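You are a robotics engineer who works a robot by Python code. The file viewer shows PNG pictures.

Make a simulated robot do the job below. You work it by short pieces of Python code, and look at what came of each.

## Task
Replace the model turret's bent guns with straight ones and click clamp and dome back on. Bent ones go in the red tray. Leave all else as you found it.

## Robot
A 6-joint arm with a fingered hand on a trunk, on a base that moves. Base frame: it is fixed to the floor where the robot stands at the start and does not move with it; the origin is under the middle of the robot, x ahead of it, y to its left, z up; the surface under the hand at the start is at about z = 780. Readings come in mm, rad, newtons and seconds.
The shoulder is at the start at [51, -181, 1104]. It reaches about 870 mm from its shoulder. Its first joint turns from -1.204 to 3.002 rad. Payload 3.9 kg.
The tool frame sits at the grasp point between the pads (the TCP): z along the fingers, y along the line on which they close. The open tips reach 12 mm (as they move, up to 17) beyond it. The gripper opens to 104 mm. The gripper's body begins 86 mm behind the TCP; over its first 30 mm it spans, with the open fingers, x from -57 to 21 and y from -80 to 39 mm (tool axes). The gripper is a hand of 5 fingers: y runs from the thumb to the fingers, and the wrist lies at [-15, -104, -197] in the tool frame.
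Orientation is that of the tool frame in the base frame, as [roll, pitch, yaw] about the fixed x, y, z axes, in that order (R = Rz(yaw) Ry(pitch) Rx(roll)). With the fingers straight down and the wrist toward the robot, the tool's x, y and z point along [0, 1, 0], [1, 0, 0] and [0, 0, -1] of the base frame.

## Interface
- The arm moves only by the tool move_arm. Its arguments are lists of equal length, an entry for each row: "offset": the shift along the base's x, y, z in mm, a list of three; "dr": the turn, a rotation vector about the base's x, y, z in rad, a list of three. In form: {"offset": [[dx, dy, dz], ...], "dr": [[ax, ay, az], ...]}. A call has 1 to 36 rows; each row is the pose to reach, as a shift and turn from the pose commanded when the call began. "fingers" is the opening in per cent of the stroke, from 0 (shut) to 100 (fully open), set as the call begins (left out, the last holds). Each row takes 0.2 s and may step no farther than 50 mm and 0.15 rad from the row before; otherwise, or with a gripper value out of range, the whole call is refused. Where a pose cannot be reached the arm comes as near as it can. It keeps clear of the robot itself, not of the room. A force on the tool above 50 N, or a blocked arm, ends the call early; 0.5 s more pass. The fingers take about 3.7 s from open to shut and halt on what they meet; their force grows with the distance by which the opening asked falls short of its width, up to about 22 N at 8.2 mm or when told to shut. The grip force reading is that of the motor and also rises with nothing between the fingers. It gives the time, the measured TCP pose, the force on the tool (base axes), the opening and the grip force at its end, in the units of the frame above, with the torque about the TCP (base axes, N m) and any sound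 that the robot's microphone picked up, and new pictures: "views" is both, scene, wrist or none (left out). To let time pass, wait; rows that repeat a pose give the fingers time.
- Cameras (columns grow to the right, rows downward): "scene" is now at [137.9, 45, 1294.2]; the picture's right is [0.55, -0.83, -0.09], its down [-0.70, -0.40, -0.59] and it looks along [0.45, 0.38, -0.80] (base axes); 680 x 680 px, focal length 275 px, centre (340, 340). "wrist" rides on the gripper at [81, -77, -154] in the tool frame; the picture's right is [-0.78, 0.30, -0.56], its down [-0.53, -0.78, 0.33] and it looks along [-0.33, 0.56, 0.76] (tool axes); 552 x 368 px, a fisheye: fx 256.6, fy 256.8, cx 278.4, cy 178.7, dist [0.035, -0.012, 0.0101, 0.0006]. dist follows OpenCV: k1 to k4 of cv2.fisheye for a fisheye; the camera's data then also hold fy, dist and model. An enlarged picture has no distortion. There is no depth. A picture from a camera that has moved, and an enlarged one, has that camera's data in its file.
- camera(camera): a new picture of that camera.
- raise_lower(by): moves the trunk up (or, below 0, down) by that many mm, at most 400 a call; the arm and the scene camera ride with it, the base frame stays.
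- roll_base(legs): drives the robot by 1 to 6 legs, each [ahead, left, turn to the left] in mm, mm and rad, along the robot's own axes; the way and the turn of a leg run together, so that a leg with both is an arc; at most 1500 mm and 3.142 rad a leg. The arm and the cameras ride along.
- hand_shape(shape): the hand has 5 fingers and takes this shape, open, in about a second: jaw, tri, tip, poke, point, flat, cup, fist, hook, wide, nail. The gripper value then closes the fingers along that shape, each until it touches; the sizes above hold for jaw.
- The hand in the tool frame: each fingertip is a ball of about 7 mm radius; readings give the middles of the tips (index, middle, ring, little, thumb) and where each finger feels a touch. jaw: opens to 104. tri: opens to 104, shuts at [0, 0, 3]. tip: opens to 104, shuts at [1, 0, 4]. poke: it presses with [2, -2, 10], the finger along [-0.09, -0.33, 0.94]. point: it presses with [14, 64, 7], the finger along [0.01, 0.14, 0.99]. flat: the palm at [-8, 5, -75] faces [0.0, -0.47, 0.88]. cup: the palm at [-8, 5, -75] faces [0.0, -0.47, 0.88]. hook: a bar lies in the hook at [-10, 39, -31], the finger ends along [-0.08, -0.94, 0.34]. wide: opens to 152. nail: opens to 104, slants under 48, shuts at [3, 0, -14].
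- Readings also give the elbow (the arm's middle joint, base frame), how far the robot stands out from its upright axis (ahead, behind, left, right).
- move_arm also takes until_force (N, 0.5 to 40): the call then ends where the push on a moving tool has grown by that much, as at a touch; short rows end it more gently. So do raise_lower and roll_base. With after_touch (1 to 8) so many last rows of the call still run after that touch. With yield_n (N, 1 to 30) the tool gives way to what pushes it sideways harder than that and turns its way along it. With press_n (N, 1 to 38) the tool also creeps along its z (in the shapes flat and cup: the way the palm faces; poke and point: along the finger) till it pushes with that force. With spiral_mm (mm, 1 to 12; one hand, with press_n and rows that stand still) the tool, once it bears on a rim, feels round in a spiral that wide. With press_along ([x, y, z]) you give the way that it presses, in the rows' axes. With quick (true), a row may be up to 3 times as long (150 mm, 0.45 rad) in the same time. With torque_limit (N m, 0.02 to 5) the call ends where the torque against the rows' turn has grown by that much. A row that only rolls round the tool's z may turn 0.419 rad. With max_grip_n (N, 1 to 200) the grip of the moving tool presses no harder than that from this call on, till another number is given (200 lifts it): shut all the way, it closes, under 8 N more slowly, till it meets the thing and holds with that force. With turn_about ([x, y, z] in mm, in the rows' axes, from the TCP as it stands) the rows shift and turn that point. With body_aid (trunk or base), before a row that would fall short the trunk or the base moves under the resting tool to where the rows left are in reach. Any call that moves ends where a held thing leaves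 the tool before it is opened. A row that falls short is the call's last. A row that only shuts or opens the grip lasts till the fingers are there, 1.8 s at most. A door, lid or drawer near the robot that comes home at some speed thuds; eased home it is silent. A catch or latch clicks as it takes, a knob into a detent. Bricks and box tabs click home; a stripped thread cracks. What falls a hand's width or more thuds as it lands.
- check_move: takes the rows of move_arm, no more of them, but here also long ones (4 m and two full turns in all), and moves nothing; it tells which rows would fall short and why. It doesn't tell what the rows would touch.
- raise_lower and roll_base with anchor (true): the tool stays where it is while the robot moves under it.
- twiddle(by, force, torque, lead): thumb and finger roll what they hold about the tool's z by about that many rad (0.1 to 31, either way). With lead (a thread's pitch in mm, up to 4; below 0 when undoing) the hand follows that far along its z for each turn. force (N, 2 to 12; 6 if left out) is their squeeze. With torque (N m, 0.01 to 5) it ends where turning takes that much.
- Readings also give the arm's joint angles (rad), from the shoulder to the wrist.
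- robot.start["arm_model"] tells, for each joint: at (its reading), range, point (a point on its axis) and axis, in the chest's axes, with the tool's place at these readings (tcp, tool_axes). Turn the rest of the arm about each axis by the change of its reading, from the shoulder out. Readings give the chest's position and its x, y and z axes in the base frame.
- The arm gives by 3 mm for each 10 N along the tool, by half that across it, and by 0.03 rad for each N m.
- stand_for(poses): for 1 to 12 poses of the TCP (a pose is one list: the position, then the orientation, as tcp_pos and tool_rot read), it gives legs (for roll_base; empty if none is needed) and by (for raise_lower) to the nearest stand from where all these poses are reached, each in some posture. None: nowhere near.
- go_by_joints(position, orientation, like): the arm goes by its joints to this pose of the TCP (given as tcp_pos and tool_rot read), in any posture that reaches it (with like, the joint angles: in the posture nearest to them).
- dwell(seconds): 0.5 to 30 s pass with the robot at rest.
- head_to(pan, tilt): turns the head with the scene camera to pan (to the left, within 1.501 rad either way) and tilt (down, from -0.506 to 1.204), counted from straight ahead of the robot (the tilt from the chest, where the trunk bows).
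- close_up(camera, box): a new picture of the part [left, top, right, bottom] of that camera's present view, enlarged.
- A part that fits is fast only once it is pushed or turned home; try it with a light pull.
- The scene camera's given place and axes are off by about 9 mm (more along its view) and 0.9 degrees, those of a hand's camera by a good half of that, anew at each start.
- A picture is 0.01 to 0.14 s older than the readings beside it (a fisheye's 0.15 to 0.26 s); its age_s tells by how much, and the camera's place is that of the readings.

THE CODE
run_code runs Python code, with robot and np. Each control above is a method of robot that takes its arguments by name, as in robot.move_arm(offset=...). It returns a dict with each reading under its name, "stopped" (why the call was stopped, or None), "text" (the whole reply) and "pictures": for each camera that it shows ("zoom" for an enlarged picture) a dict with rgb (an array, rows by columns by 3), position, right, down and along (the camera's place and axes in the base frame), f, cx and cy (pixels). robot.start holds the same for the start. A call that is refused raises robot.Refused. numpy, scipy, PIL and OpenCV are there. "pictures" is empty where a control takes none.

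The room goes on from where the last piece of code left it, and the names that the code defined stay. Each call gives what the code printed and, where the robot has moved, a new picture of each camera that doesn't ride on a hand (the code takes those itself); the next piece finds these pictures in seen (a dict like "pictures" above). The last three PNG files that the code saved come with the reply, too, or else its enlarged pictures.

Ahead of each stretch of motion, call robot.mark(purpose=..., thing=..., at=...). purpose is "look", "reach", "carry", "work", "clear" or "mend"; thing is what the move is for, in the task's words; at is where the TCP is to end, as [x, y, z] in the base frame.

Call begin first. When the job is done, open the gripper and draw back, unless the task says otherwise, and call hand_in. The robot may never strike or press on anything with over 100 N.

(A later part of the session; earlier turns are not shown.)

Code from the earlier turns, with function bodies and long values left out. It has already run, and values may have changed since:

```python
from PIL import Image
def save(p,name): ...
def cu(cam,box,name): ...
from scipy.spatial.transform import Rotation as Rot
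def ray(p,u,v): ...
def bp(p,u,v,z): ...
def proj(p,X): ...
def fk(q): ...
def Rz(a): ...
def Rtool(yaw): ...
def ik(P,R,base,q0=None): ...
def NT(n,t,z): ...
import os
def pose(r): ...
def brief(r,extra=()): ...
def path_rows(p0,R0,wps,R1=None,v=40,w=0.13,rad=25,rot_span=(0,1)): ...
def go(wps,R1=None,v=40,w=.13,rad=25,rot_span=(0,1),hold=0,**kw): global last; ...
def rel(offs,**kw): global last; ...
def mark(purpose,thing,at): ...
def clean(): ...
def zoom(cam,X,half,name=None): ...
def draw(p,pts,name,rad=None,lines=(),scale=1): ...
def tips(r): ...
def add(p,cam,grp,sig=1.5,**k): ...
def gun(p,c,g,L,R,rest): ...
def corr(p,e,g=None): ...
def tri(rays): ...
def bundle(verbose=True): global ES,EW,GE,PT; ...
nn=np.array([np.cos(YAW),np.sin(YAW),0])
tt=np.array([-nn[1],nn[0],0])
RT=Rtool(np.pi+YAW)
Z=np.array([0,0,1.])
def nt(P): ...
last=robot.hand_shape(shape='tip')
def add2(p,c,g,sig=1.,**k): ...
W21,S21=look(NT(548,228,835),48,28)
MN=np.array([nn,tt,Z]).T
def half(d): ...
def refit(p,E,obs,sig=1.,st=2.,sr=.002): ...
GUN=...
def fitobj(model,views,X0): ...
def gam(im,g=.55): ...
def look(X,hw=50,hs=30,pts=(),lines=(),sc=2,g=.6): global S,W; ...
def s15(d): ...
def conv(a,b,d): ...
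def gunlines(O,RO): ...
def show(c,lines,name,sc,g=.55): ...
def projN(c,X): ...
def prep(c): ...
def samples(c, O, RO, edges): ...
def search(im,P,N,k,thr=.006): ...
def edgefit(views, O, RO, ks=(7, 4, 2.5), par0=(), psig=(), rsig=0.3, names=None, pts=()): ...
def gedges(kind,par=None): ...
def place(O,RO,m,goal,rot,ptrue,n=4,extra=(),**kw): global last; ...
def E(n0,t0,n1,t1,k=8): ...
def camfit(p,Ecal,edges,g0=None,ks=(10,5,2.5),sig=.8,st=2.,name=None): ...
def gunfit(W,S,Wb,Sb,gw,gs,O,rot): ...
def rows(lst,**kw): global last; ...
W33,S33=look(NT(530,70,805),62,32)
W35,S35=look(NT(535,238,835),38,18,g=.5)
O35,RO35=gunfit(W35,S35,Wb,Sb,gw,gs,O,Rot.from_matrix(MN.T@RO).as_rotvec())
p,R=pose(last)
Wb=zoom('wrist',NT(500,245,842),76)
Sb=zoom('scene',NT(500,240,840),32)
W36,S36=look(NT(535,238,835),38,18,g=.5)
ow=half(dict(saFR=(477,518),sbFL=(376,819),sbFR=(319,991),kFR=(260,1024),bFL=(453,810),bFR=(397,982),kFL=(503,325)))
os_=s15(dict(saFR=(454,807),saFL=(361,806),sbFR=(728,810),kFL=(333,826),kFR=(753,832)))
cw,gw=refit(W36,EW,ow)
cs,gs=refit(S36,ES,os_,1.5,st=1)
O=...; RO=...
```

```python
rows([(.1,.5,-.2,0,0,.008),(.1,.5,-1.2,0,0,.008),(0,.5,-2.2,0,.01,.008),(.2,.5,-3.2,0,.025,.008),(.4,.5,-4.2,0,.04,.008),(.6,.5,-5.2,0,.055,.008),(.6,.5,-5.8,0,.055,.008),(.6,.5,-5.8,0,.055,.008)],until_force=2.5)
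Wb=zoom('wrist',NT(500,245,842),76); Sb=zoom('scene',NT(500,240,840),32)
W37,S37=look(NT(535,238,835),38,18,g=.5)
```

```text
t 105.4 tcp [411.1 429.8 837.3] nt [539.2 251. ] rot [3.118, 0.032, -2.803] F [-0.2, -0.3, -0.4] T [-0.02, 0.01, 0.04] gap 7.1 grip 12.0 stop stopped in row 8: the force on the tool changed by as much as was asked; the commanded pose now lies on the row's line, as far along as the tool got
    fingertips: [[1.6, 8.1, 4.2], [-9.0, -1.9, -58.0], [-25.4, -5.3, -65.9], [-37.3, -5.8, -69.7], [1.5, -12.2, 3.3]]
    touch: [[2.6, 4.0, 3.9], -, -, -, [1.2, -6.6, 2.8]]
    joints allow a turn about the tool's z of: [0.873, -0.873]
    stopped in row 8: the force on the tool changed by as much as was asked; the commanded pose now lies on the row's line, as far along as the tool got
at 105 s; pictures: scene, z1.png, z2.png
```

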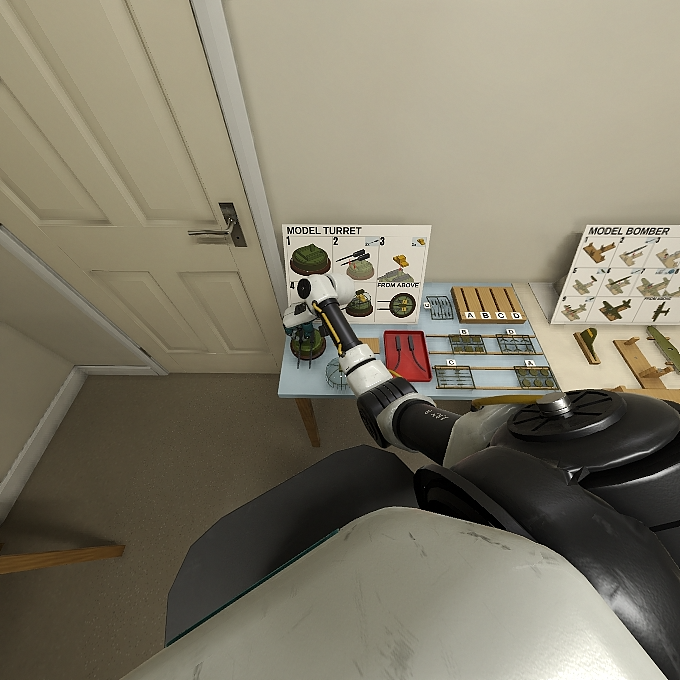

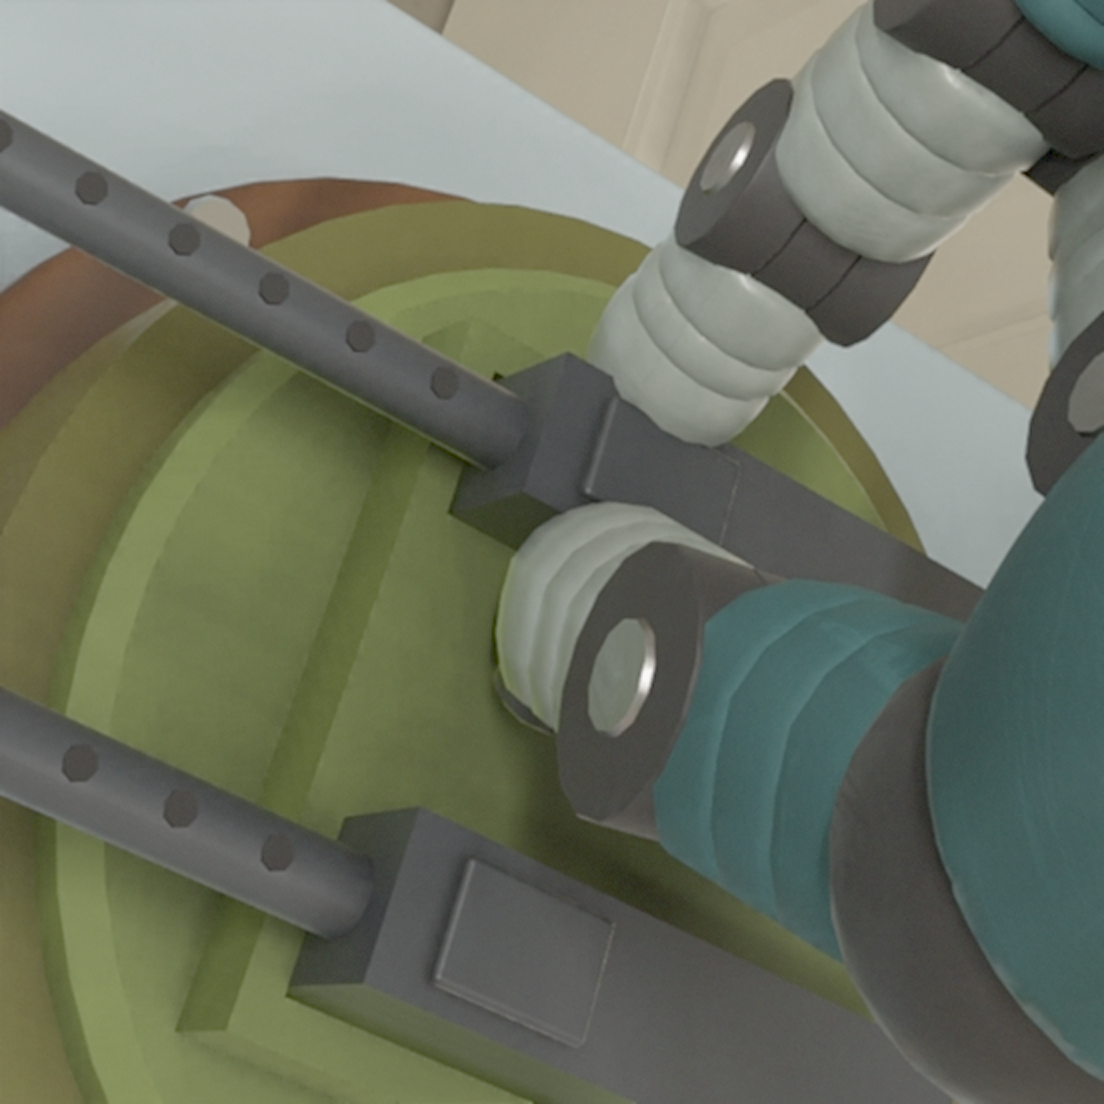

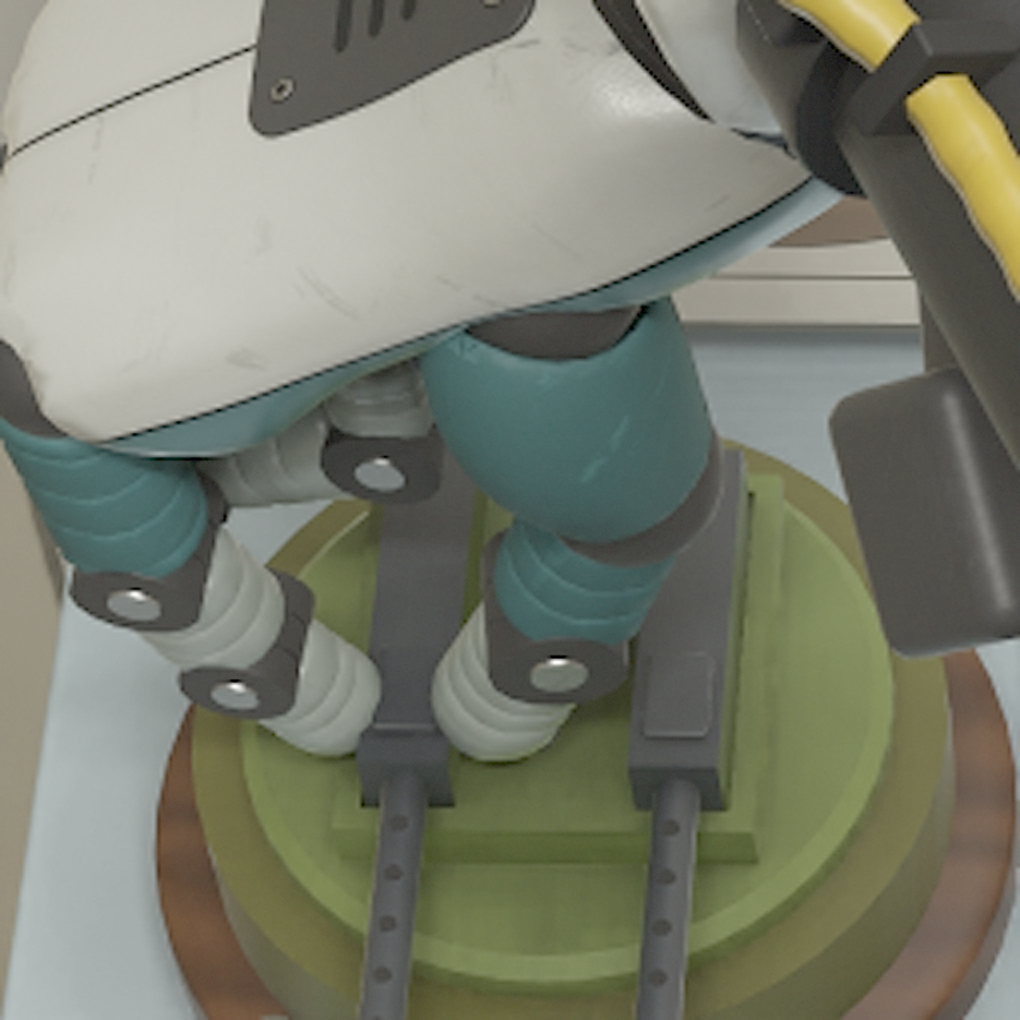

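```python
c=corr(S33,ES,np.array([-.1,-.15,.1,-.0004,-.0002,.0003]))
for z in (797,798): print([nt(bp(c,*uv,z)) for uv in s15(dict(a=(174,517),b=(256,517),c=(257,594),d=(174,594))).values()])
p,_=pose(last)
mark('clear','straight gun',p+30*Z)
rel([0*Z],fingers=18)
CG2=NT(556.6,128.6,798.6)
mark('reach','clamp',CG2)
p,R=pose(last)
rows([(0,0,3),(0,0,10),(0,0,22)])
go([p+40*Z,np.r_[CG2[:2],875],CG2+15*Z],RT,v=28,rad=25,rot_span=(0,.8),hold=1,fingers=25)
W38,S38=look(NT(553,128,795),48,24)
ST38=zoom('scene',NT(525,232,825),28); Image.fromarray(gam(ST38['rgb'],.6)).save('z3.png')
```

```text
[array([565.612, 135.389, 797.   ]), array([565.75 , 119.285, 797.   ]), array([547.708, 119.069, 797.   ]), array([547.569, 135.18 , 797.   ])]
[array([564.936, 135.377, 798.   ]), array([565.074, 119.295, 798.   ]), array([547.057, 119.08 , 798.   ]), array([546.919, 135.168, 798.   ])]
t 107.0 tcp [411.  429.8 837.5] nt [539.1 251. ] rot [3.118, 0.032, -2.803] F [-0.2, 0.1, -0.3] T [0.03, 0.0, -0.01] gap 18.0 grip 0.1 stop None
    mean force: [0.28, -0.08, -0.21]
    fingertips: [[1.2, 15.7, 4.3], [-8.0, -2.9, -49.0], [-24.5, -6.5, -58.2], [-35.8, -8.7, -62.2], [-0.3, -17.2, 3.2]]
    joints allow a turn about the tool's z of: [0.873, -0.873]
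t 108.0 tcp [412.5 430.4 859.8] nt [540.7 251. ] rot [3.118, 0.034, -2.803] F [-1.0, -0.1, -0.5] T [0.0, -0.01, 0.0] gap 18.0 grip 0.1 stop None
    fingertips: [[1.2, 15.7, 4.3], [-7.7, -2.9, -46.9], [-24.3, -7.0, -56.1], [-36.9, -9.0, -62.2], [-0.3, -17.2, 3.2]]
    joints allow a turn about the tool's z of: [0.873, -1.047]
t 110.4 tcp [470.8 318.8 813. ] nt [554.5 125.9] rot [-3.138, -0.002, -2.768] F [0.3, 0.7, 0.0] T [-0.01, 0.02, -0.02] gap 25.3 grip 0.1 stop None
    fingertips: [[0.0, 20.4, 3.7], [-7.7, -2.9, -46.9], [-24.3, -7.0, -56.1], [-36.9, -9.0, -62.2], [0.7, -20.9, 3.1]]
    joints allow a turn about the tool's z of: [3.491, -0.873]
at 110 s; pictures: scene, z1.png, z2.png, z3.png
```

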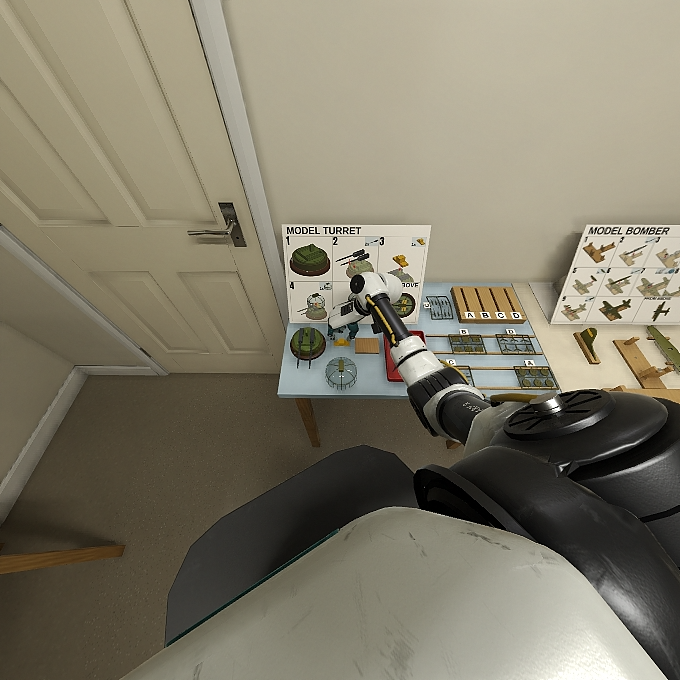

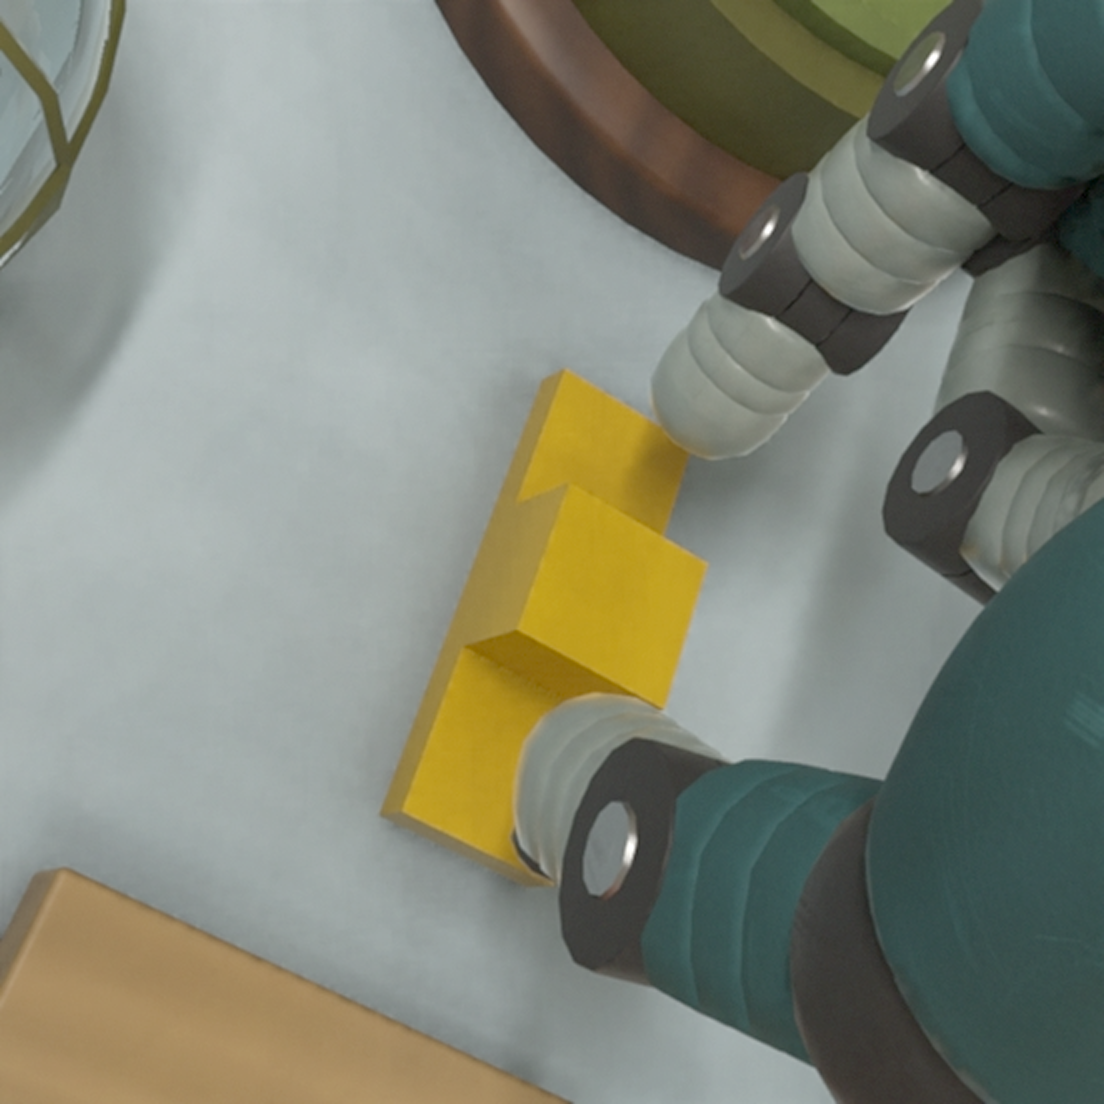

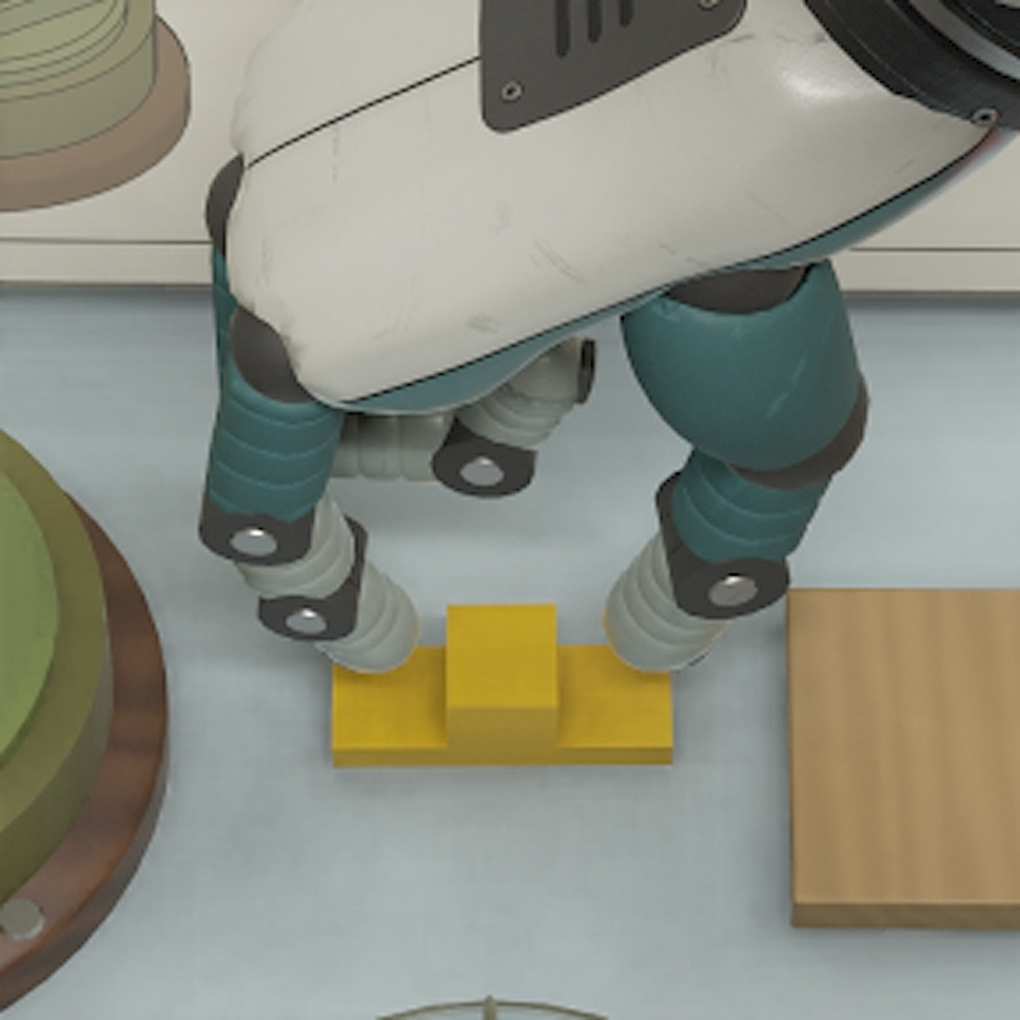

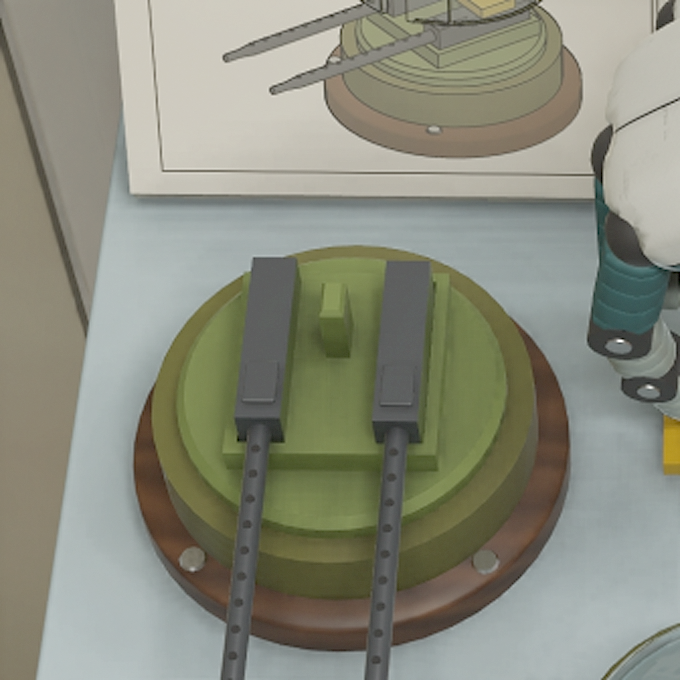

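```python
CL=dict(cFL=(-9,8.05,0),cFR=(-9,-8.05,0),cBL=(9,8.05,0),cBR=(9,-8.05,0),wFL=(-9,25.2,-11.2),wFR=(-9,-25.2,-11.2),wBL=(9,25.2,-11.2),wBR=(9,-25.2,-11.2),uFR=(-9,-25.2,-16),uFL=(-9,25.2,-16),uBR=(9,-25.2,-16))
cs,gs=refit(S38,ES,s15(dict(restBL=(789,588),restFL=(794,902),scR=(22,917))),st=1)
cw,gw=refit(W38,EW,half(dict(restFL=(63,866))),st=1)
O,RO=fitobj(CL,[(cw,half(dict(cFL=(569,483),cBL=(708,565),cBR=(663,708),cFR=(518,629),wFL=(566,368),wFR=(401,812),uFR=(379,816),uFL=(542,379))),1),(cs,s15(dict(cBL=(447,605),cBR=(556,604),cFR=(557,708),cFL=(447,708),wFL=(332,749),wFR=(673,747),uFL=(334,767),uFR=(673,765),wBR=(671,645))),1)],NT(556,127,797))
p,R=pose(last); pt=nt(p+gw[:3]); print(pt)
d=nt(O)+[1,1,0.3]-pt; print(d)
a,b,c_=d
rows([(a*.6,b*.6,-2),(a,b,c_*.45),(a,b,c_*.72),(a,b,c_*.9),(a,b,c_-.2),(a,b,c_-1.6),(a,b,c_-3),(a,b,c_-4.4),(a,b,c_-3.6)],until_force=1.5,after_touch=1)
rel([0*Z],fingers=0,max_grip_n=200)
W39,S39=look(NT(553,128,795),48,24)
```

```text
cam shift [-0.086 -0.132 -0.009] [-0.513  0.205  0.608] res 0.9245212708783583
cam shift [-0.222  0.581  0.034] [0.308 0.271 0.121] res 0.09756130924893114
obj [555.904 127.327 797.672] rot(n,t,z) [-0.005 -0.     0.013] sd [0.121 0.106 0.221 0.006 0.009 0.004] 
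 res [-0.187 -0.152 -0.61  -1.008  0.238  0.248 -0.591  0.074 -0.777  0.529
 -0.166 -0.014 -0.119 -0.11   0.306  0.587 -0.094 -0.364  0.206 -0.129
  0.482 -1.063 -0.009 -0.631 -0.658  0.174  0.604  0.176 -1.437 -0.147
  0.1   -0.137  0.113  0.192]
[554.253 126.449 813.034]
[  2.651   1.878 -15.062]
t 112.8 tcp [472.  324.5 797.9] nt [557.7 130.7] rot [-3.138, -0.002, -2.768] F [0.0, 0.3, 0.4] T [0.06, 0.0, -0.01] gap 25.2 grip 0.0 stop None
    fingertips: [[0.0, 20.4, 3.7], [-7.7, -2.9, -46.9], [-24.3, -7.0, -56.1], [-36.9, -9.0, -62.2], [0.7, -20.9, 3.1]]
    joints allow a turn about the tool's z of: [3.316, -0.698]
    a touch in row 7; it went on from row 9
t 114.4 tcp [471.9 324.6 798.1] nt [557.6 130.9] rot [-3.138, -0.002, -2.768] F [-0.2, -0.6, -0.1] T [-0.01, -0.03, -0.01] gap 9.3 grip 22.2 stop None
    mean force: [-0.22, 0.07, 0.45]
    fingertips: [[0.6, 10.9, 3.4], [-7.6, -2.8, -52.7], [-25.0, -7.1, -62.3], [-35.6, -8.3, -67.1], [-0.2, -13.3, 3.3]]
    touch: [[1.0, 6.9, 4.6], -, -, -, [-0.5, -9.2, 2.5]]
    joints allow a turn about the tool's z of: [3.316, -0.698]
at 114 s; pictures: scene, z1.png, z2.png
```

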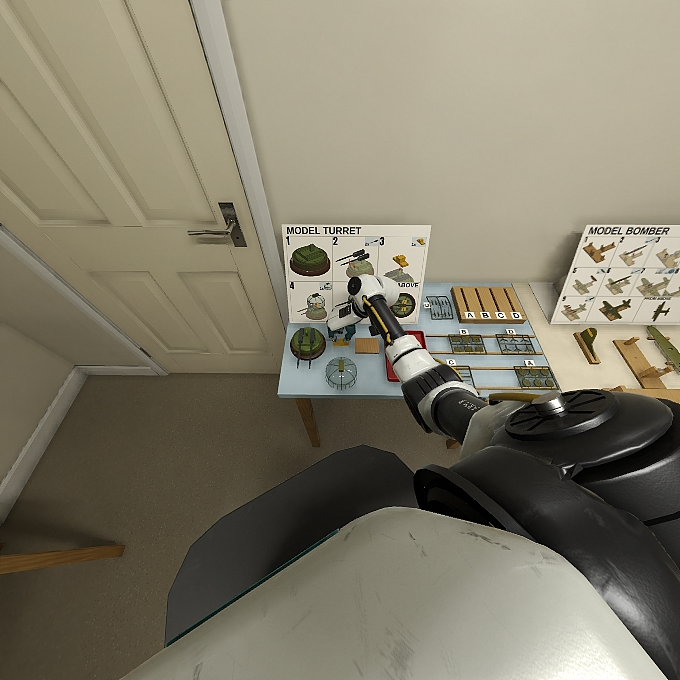

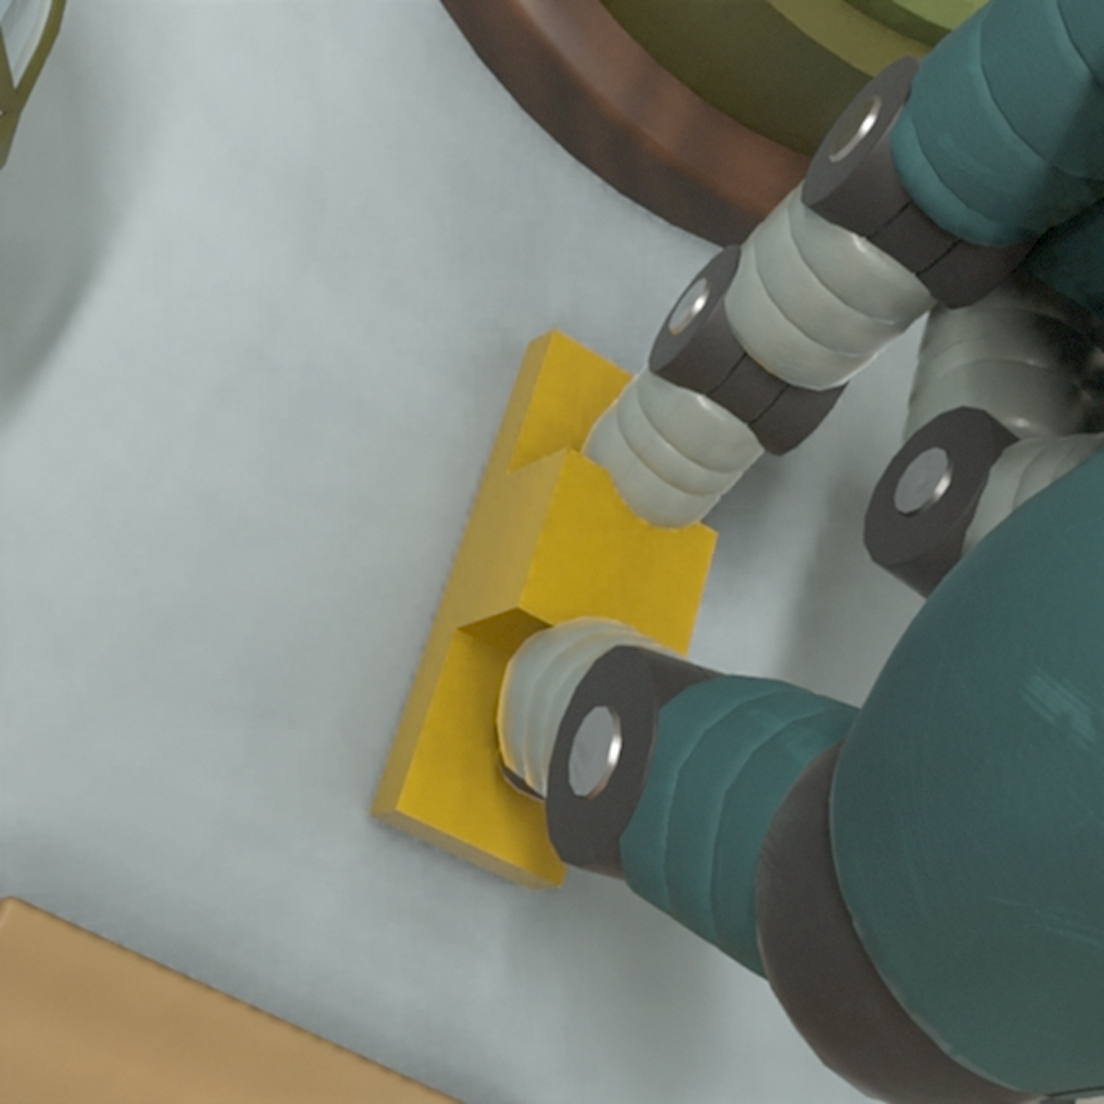

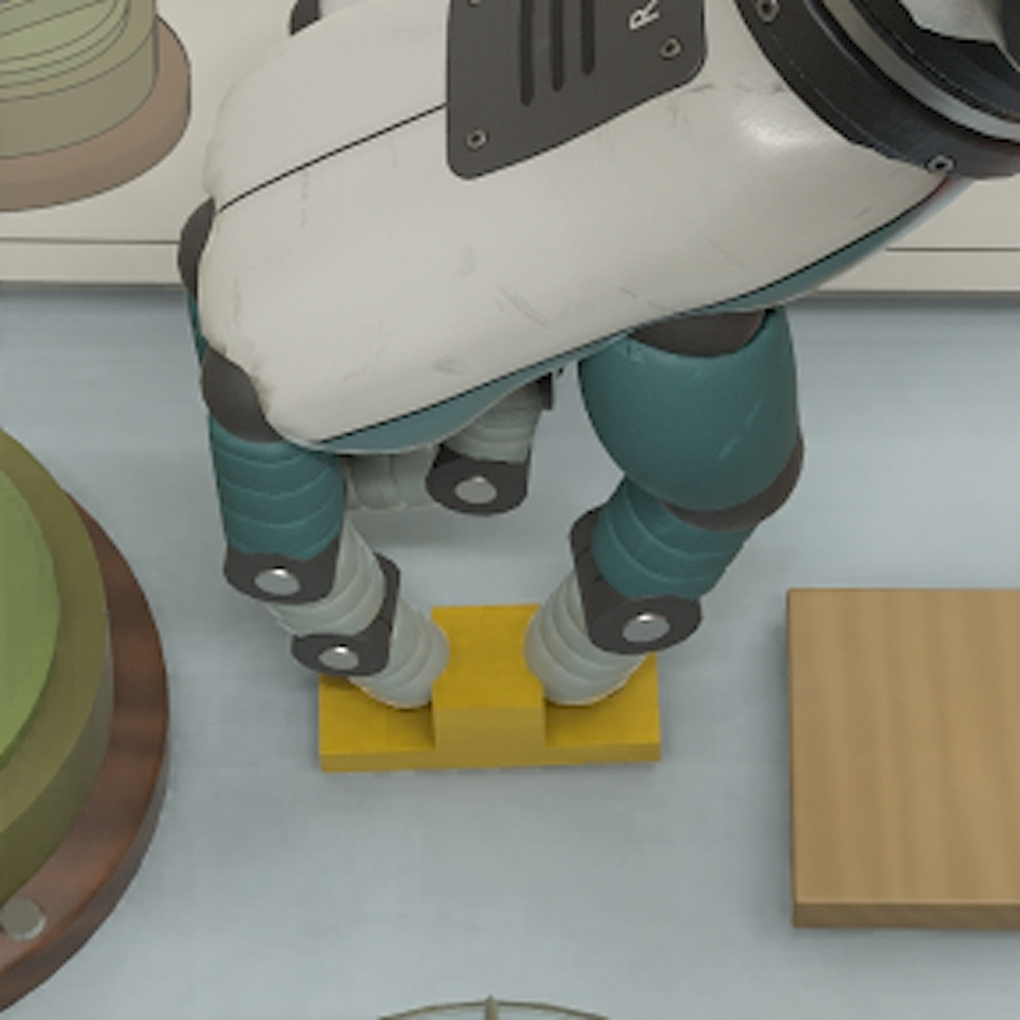

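```python
c=corr(W21,EW,GE[21])
def onplane(c,uv,axis,val):
    o,d=ray(c,*uv); return o+d*(val-o@axis)/(d@axis)
h=half(dict(a=(533,617),b=(604,657),c=(651,538),d=(717,581),e=(632,584),f=(706,630)))
A=bp(c,*h['a'],825.72); B=bp(c,*h['b'],825.72); print(nt(A),nt(B),nt(onplane(c,h['e'],tt,A@tt)),nt(onplane(c,h['f'],tt,A@tt)),nt(onplane(c,h['c'],nn,A@nn+.7)))
p,R=pose(last)
tgt=NT(559,233.4,865.5)
mark('carry','clamp',NT(559,233.4,852.5))
go([p+80*Z,np.r_[tgt[:2],880],tgt],Rz(-.035)@RT,v=28,rad=28,rot_span=(.15,.8),hold=3)
W40,S40=look(NT(548,232,845),42,18,g=.6)
```

```text
[552.631 229.187 825.72 ] [562.725 229.39  825.72 ] [552.273 229.187 843.977] [562.48  229.187 843.858] [553.331 235.246 843.377]
t 117.1 tcp [437.4 421.6 864.8] nt [560.7 233.8] rot [-3.142, -0.004, -2.804] F [0.5, -1.5, -0.7] T [-0.03, 0.0, 0.0] gap 9.3 grip 21.5 stop None
    mean force: [0.22, -0.03, -0.11]
    fingertips: [[0.6, 10.9, 3.4], [-8.1, -3.1, -59.0], [-25.2, -5.2, -66.5], [-36.9, -6.0, -70.6], [-0.2, -13.3, 3.3]]
    touch: [[1.6, 7.7, 4.0], -, -, -, [-0.1, -8.5, 3.3]]
    joints allow a turn about the tool's z of: [1.222, -0.698]
at 117 s; pictures: scene, z1.png, z2.png
```

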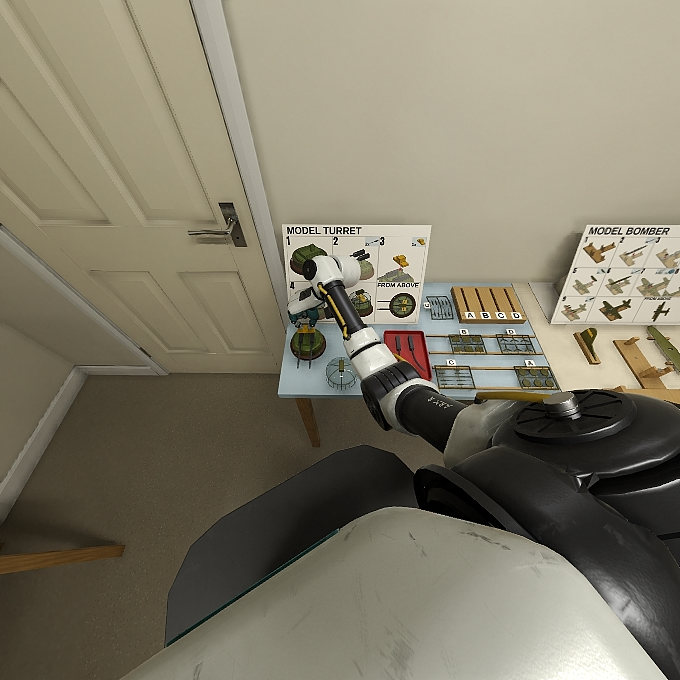

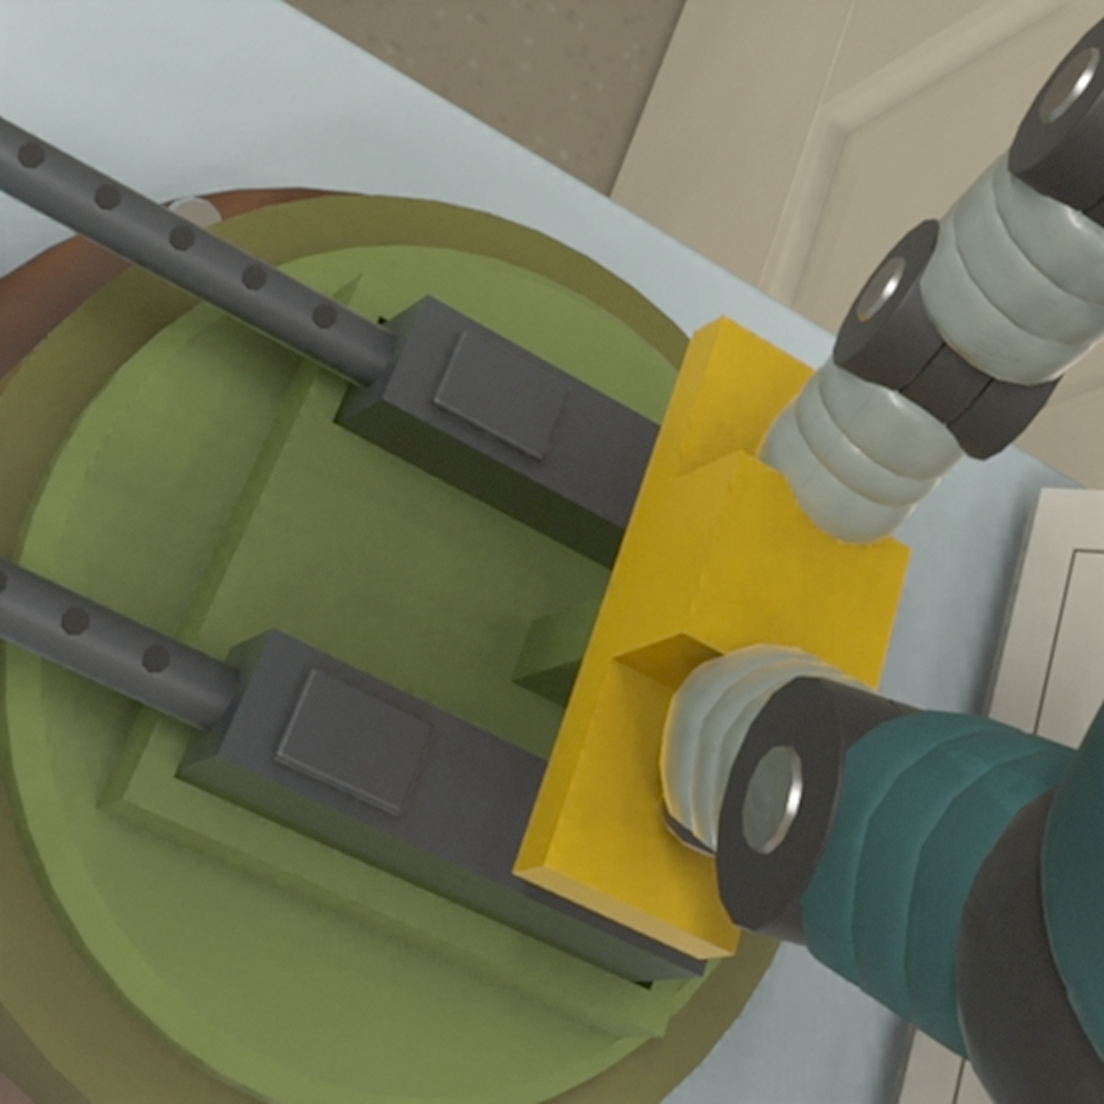

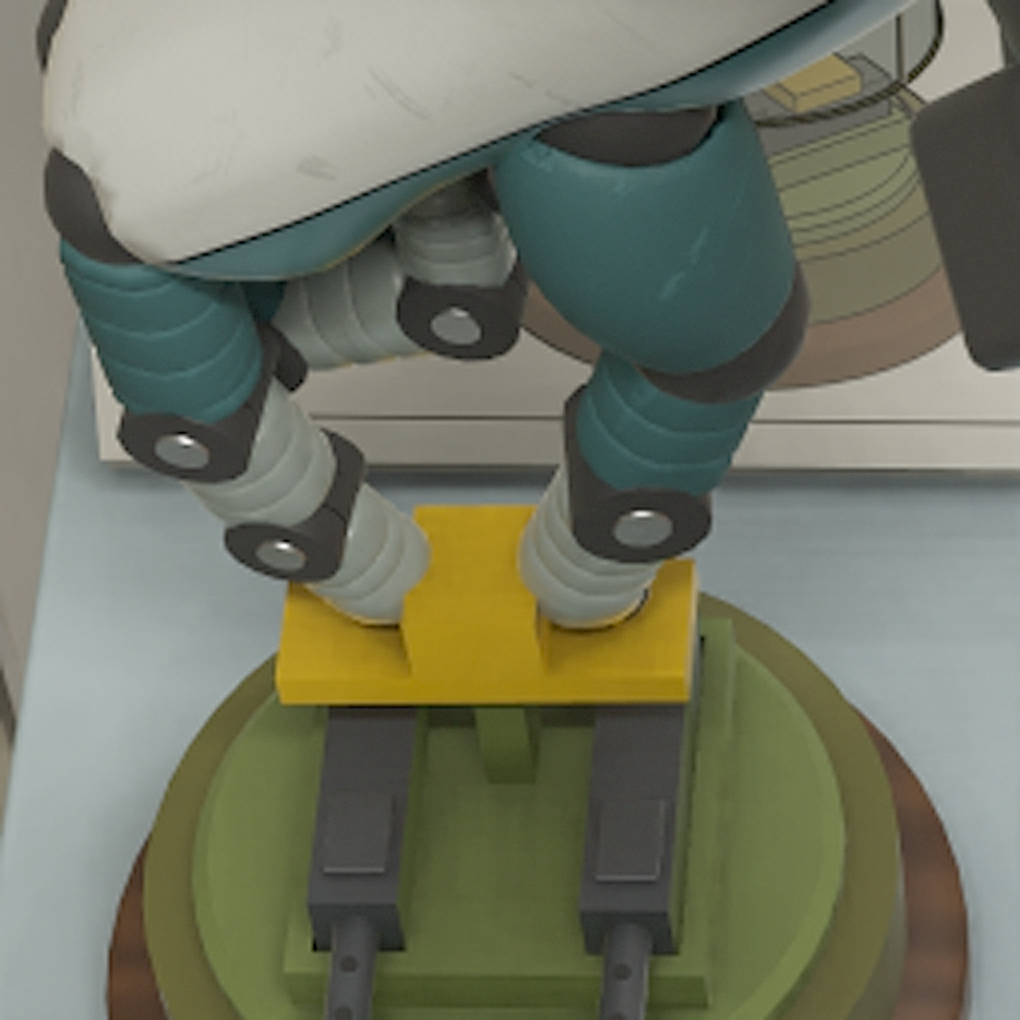

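```python
PT['pFR']=NT(552.63,229.19,825.72); PT['sbBR']=NT(575.95,209.35,825.72)
ow=half(dict(saFL=(381,317),saFR=(332,421),sbFR=(174,775),kFL=(362,273),kFR=(122,799),sbBR=(650,989),pFR=(511,681)))
os_=s15(dict(saFL=(312,949),saFR=(405,950),sbFR=(679,953),kFL=(283,970),kFR=(703,976),pFR=(537,783)))
cw,gw=refit(W40,EW,ow); cs,gs=refit(S40,ES,os_,1.5,st=1)
O,RO=fitobj(CL,[(cw,half(dict(cFL=(742,450),cBL=(911,549),cFR=(684,633),wFL=(724,315),wFR=(539,866),uFR=(512,872),uFL=(694,330),wBR=(735,954),uBR=(701,959))),1),(cs,s15(dict(cBL=(416,506),wFL=(276,679),wFR=(689,678),uFL=(280,704),uFR=(692,702),wBR=(694,560))),1.2)],NT(558,232,865))
C_HOME=np.mean([PT['c'+k] for k in ('FL','FR','BL','BR')],0); print('home',nt(C_HOME),nt(np.mean([PT['w'+k] for k in ('FL','FR','BL','BR')],0)))
print('bottom',nt(O+RO@[0,0,-16]),'in hand',W40['R'].T@(O-W40['tcp']-gw[:3])); clean()
```

```text
cam shift [ 0.233  0.675 -0.181] [ 0.279 -0.067  1.952] res 1.0829653206191665
cam shift [-0.142 -0.207  0.113] [-0.609 -0.088  0.405] res 1.2996801707048462
obj [557.84  233.138 865.283] rot(n,t,z) [-0.027  0.009 -0.004] sd [0.126 0.137 0.26  0.005 0.007 0.003] 
 res [-1.435  0.253 -0.616 -0.394 -0.581  0.07  -0.905 -0.063  1.22   0.63
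  0.025  0.684 -0.099  0.185 -2.262  0.524 -1.393  0.038 -1.015 -1.077
 -1.252 -0.471 -1.88  -1.08  -0.08  -1.594 -1.271 -1.617  0.698 -1.236]
home [557.791 232.208 851.913] [557.888 232.268 840.503]
bottom [557.695 232.7   849.289] in hand [ 3.074 -1.422 -0.652]
at 117 s; pictures: none, as the robot has not moved
```

```python
p,R=pose(last)
mark('work','clamp',NT(560,233.4,851.5))
place(O,RO,(0,0,-16),NT(557.75,232.25,846.5),[-.005,0,-.002],p+gw[:3],n=2,extra=[(-z*Z,0*Z) for z in (1.5,3,4.5,6,7.5,9,10.5,12)],until_force=4)
W41,S41=look(NT(548,232,840),42,18,g=.6)
```

```text
point now [557.695 232.7   849.289] shift [-0.087 -0.788 -2.725] turn [ 0.022 -0.009  0.002]
t 120.1 tcp [437.6 419.5 851.1] nt [560.1 231.7] rot [3.115, 0.009, -2.806] F [1.1, 2.9, -0.9] T [0.04, 0.02, 0.01] gap 9.0 grip 22.0 stop stopped in row 10: the force on the tool changed by as much as was asked; the commanded pose now lies on the row's line, as far along as the tool got
    fingertips: [[0.0, 11.4, 3.8], [-8.1, -3.1, -59.0], [-25.2, -5.2, -66.5], [-36.9, -6.0, -70.6], [-0.1, -12.5, 1.9]]
    touch: [[1.1, 7.5, 4.2], -, -, -, [-0.3, -7.9, 3.7]]
    joints allow a turn about the tool's z of: [1.222, -0.873]
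    heard: snap
    stopped in row 10: the force on the tool changed by as much as was asked; the commanded pose now lies on the row's line, as far along as the tool got
at 120 s; pictures: scene, z1.png, z2.png
```

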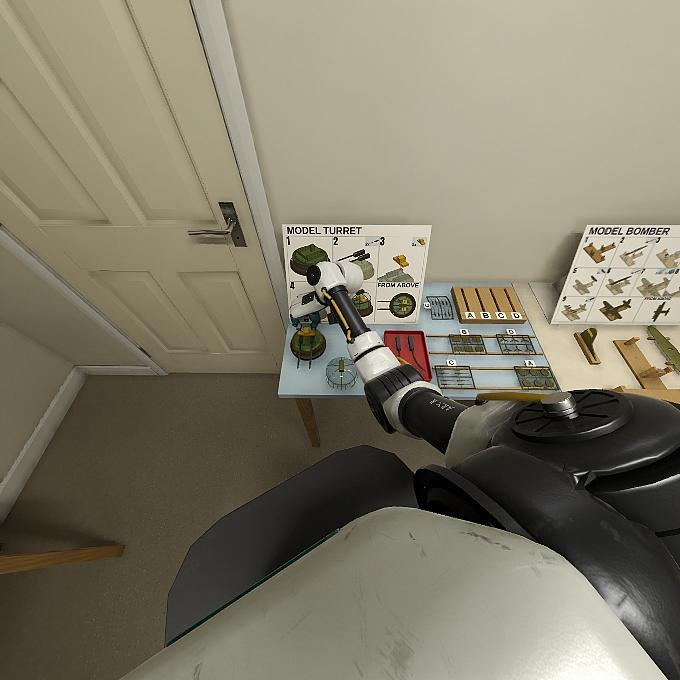

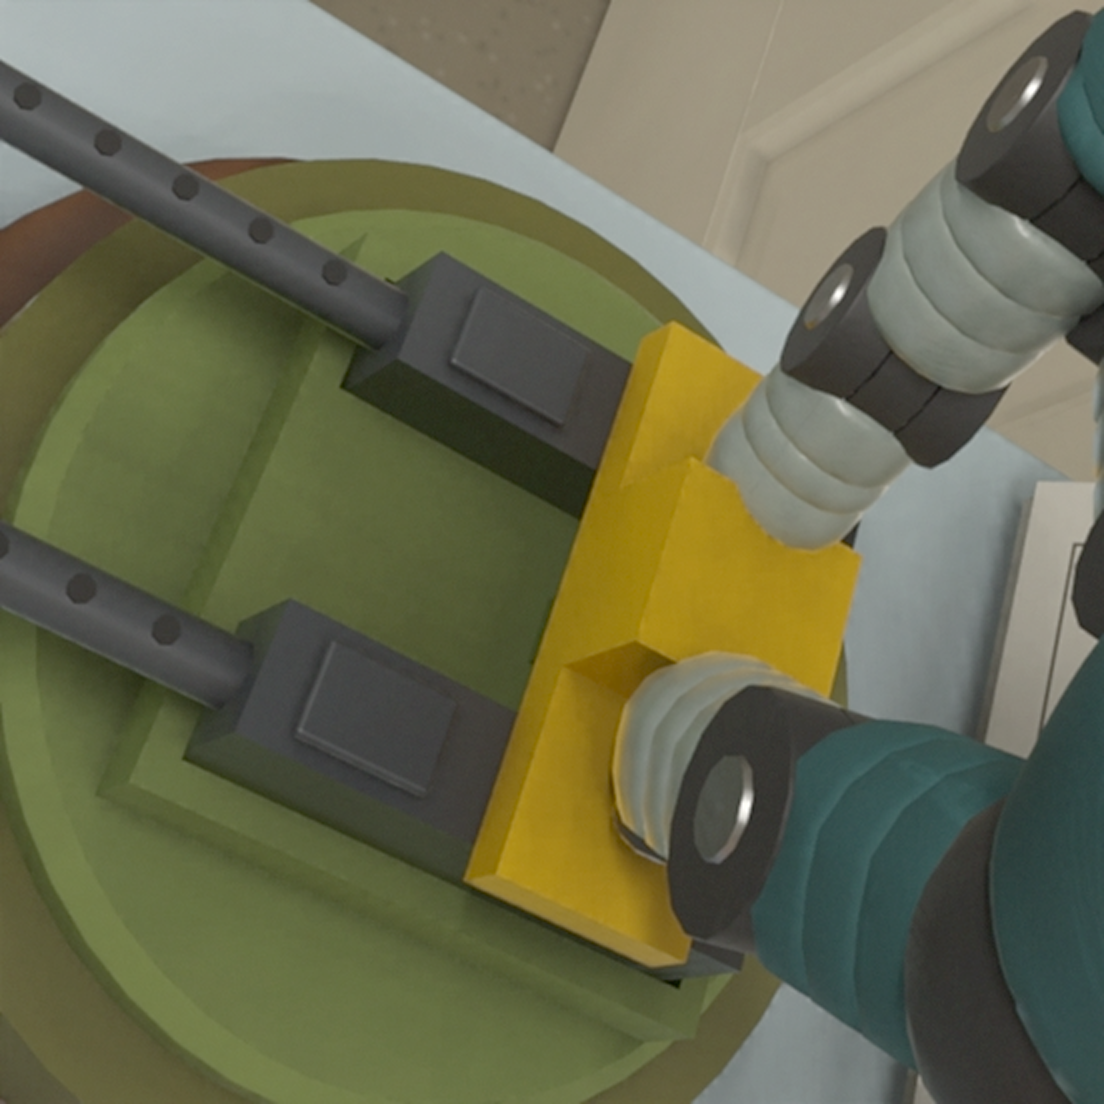

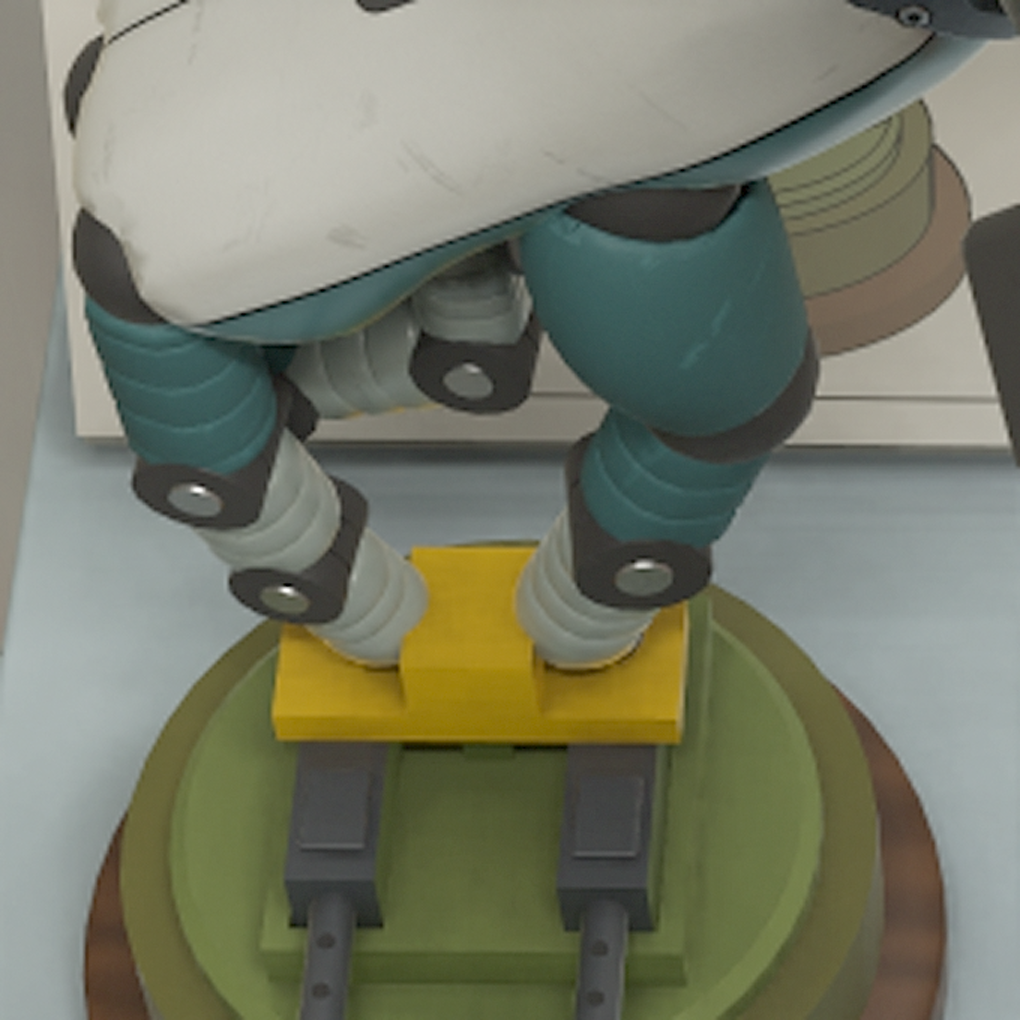

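```python
mark('work','clamp',NT(560,232,851))
rows([(.2,.3,-z) for z in (.7,1.4,2.1,2.8,3.5)],until_force=8)
rows([(0,0,.35*i) for i in range(1,4)]+[(0,0,1.05)]*2)
W42,S42=look(NT(548,232,840),42,18,g=.6)
```

```text
t 121.3 tcp [437.8 419.5 850.8] nt [560.3 231.7] rot [3.113, 0.011, -2.806] F [-0.6, 1.8, 3.0] T [0.0, -0.01, -0.01] gap 8.9 grip 22.1 stop None
    fingertips: [[0.0, 11.4, 3.8], [-8.1, -3.1, -59.0], [-25.2, -5.2, -66.5], [-36.9, -6.0, -70.6], [-0.1, -12.5, 1.9]]
    touch: [[1.1, 8.2, 4.2], -, -, -, [0.5, -7.6, 3.0]]
    joints allow a turn about the tool's z of: [1.222, -0.698]
t 122.4 tcp [437.7 419.5 850.8] nt [560.2 231.7] rot [3.115, 0.011, -2.806] F [0.1, 1.9, 4.4] T [0.01, 0.0, -0.04] gap 8.9 grip 22.1 stop None
    fingertips: [[0.0, 11.4, 3.8], [-8.1, -3.1, -59.0], [-25.2, -5.2, -66.5], [-36.9, -6.0, -70.6], [-0.1, -12.5, 1.9]]
    touch: [[1.2, 8.5, 3.8], -, -, -, [-0.1, -8.2, 3.4]]
    joints allow a turn about the tool's z of: [1.222, -0.698]
at 122 s; pictures: scene, z1.png, z2.png
```

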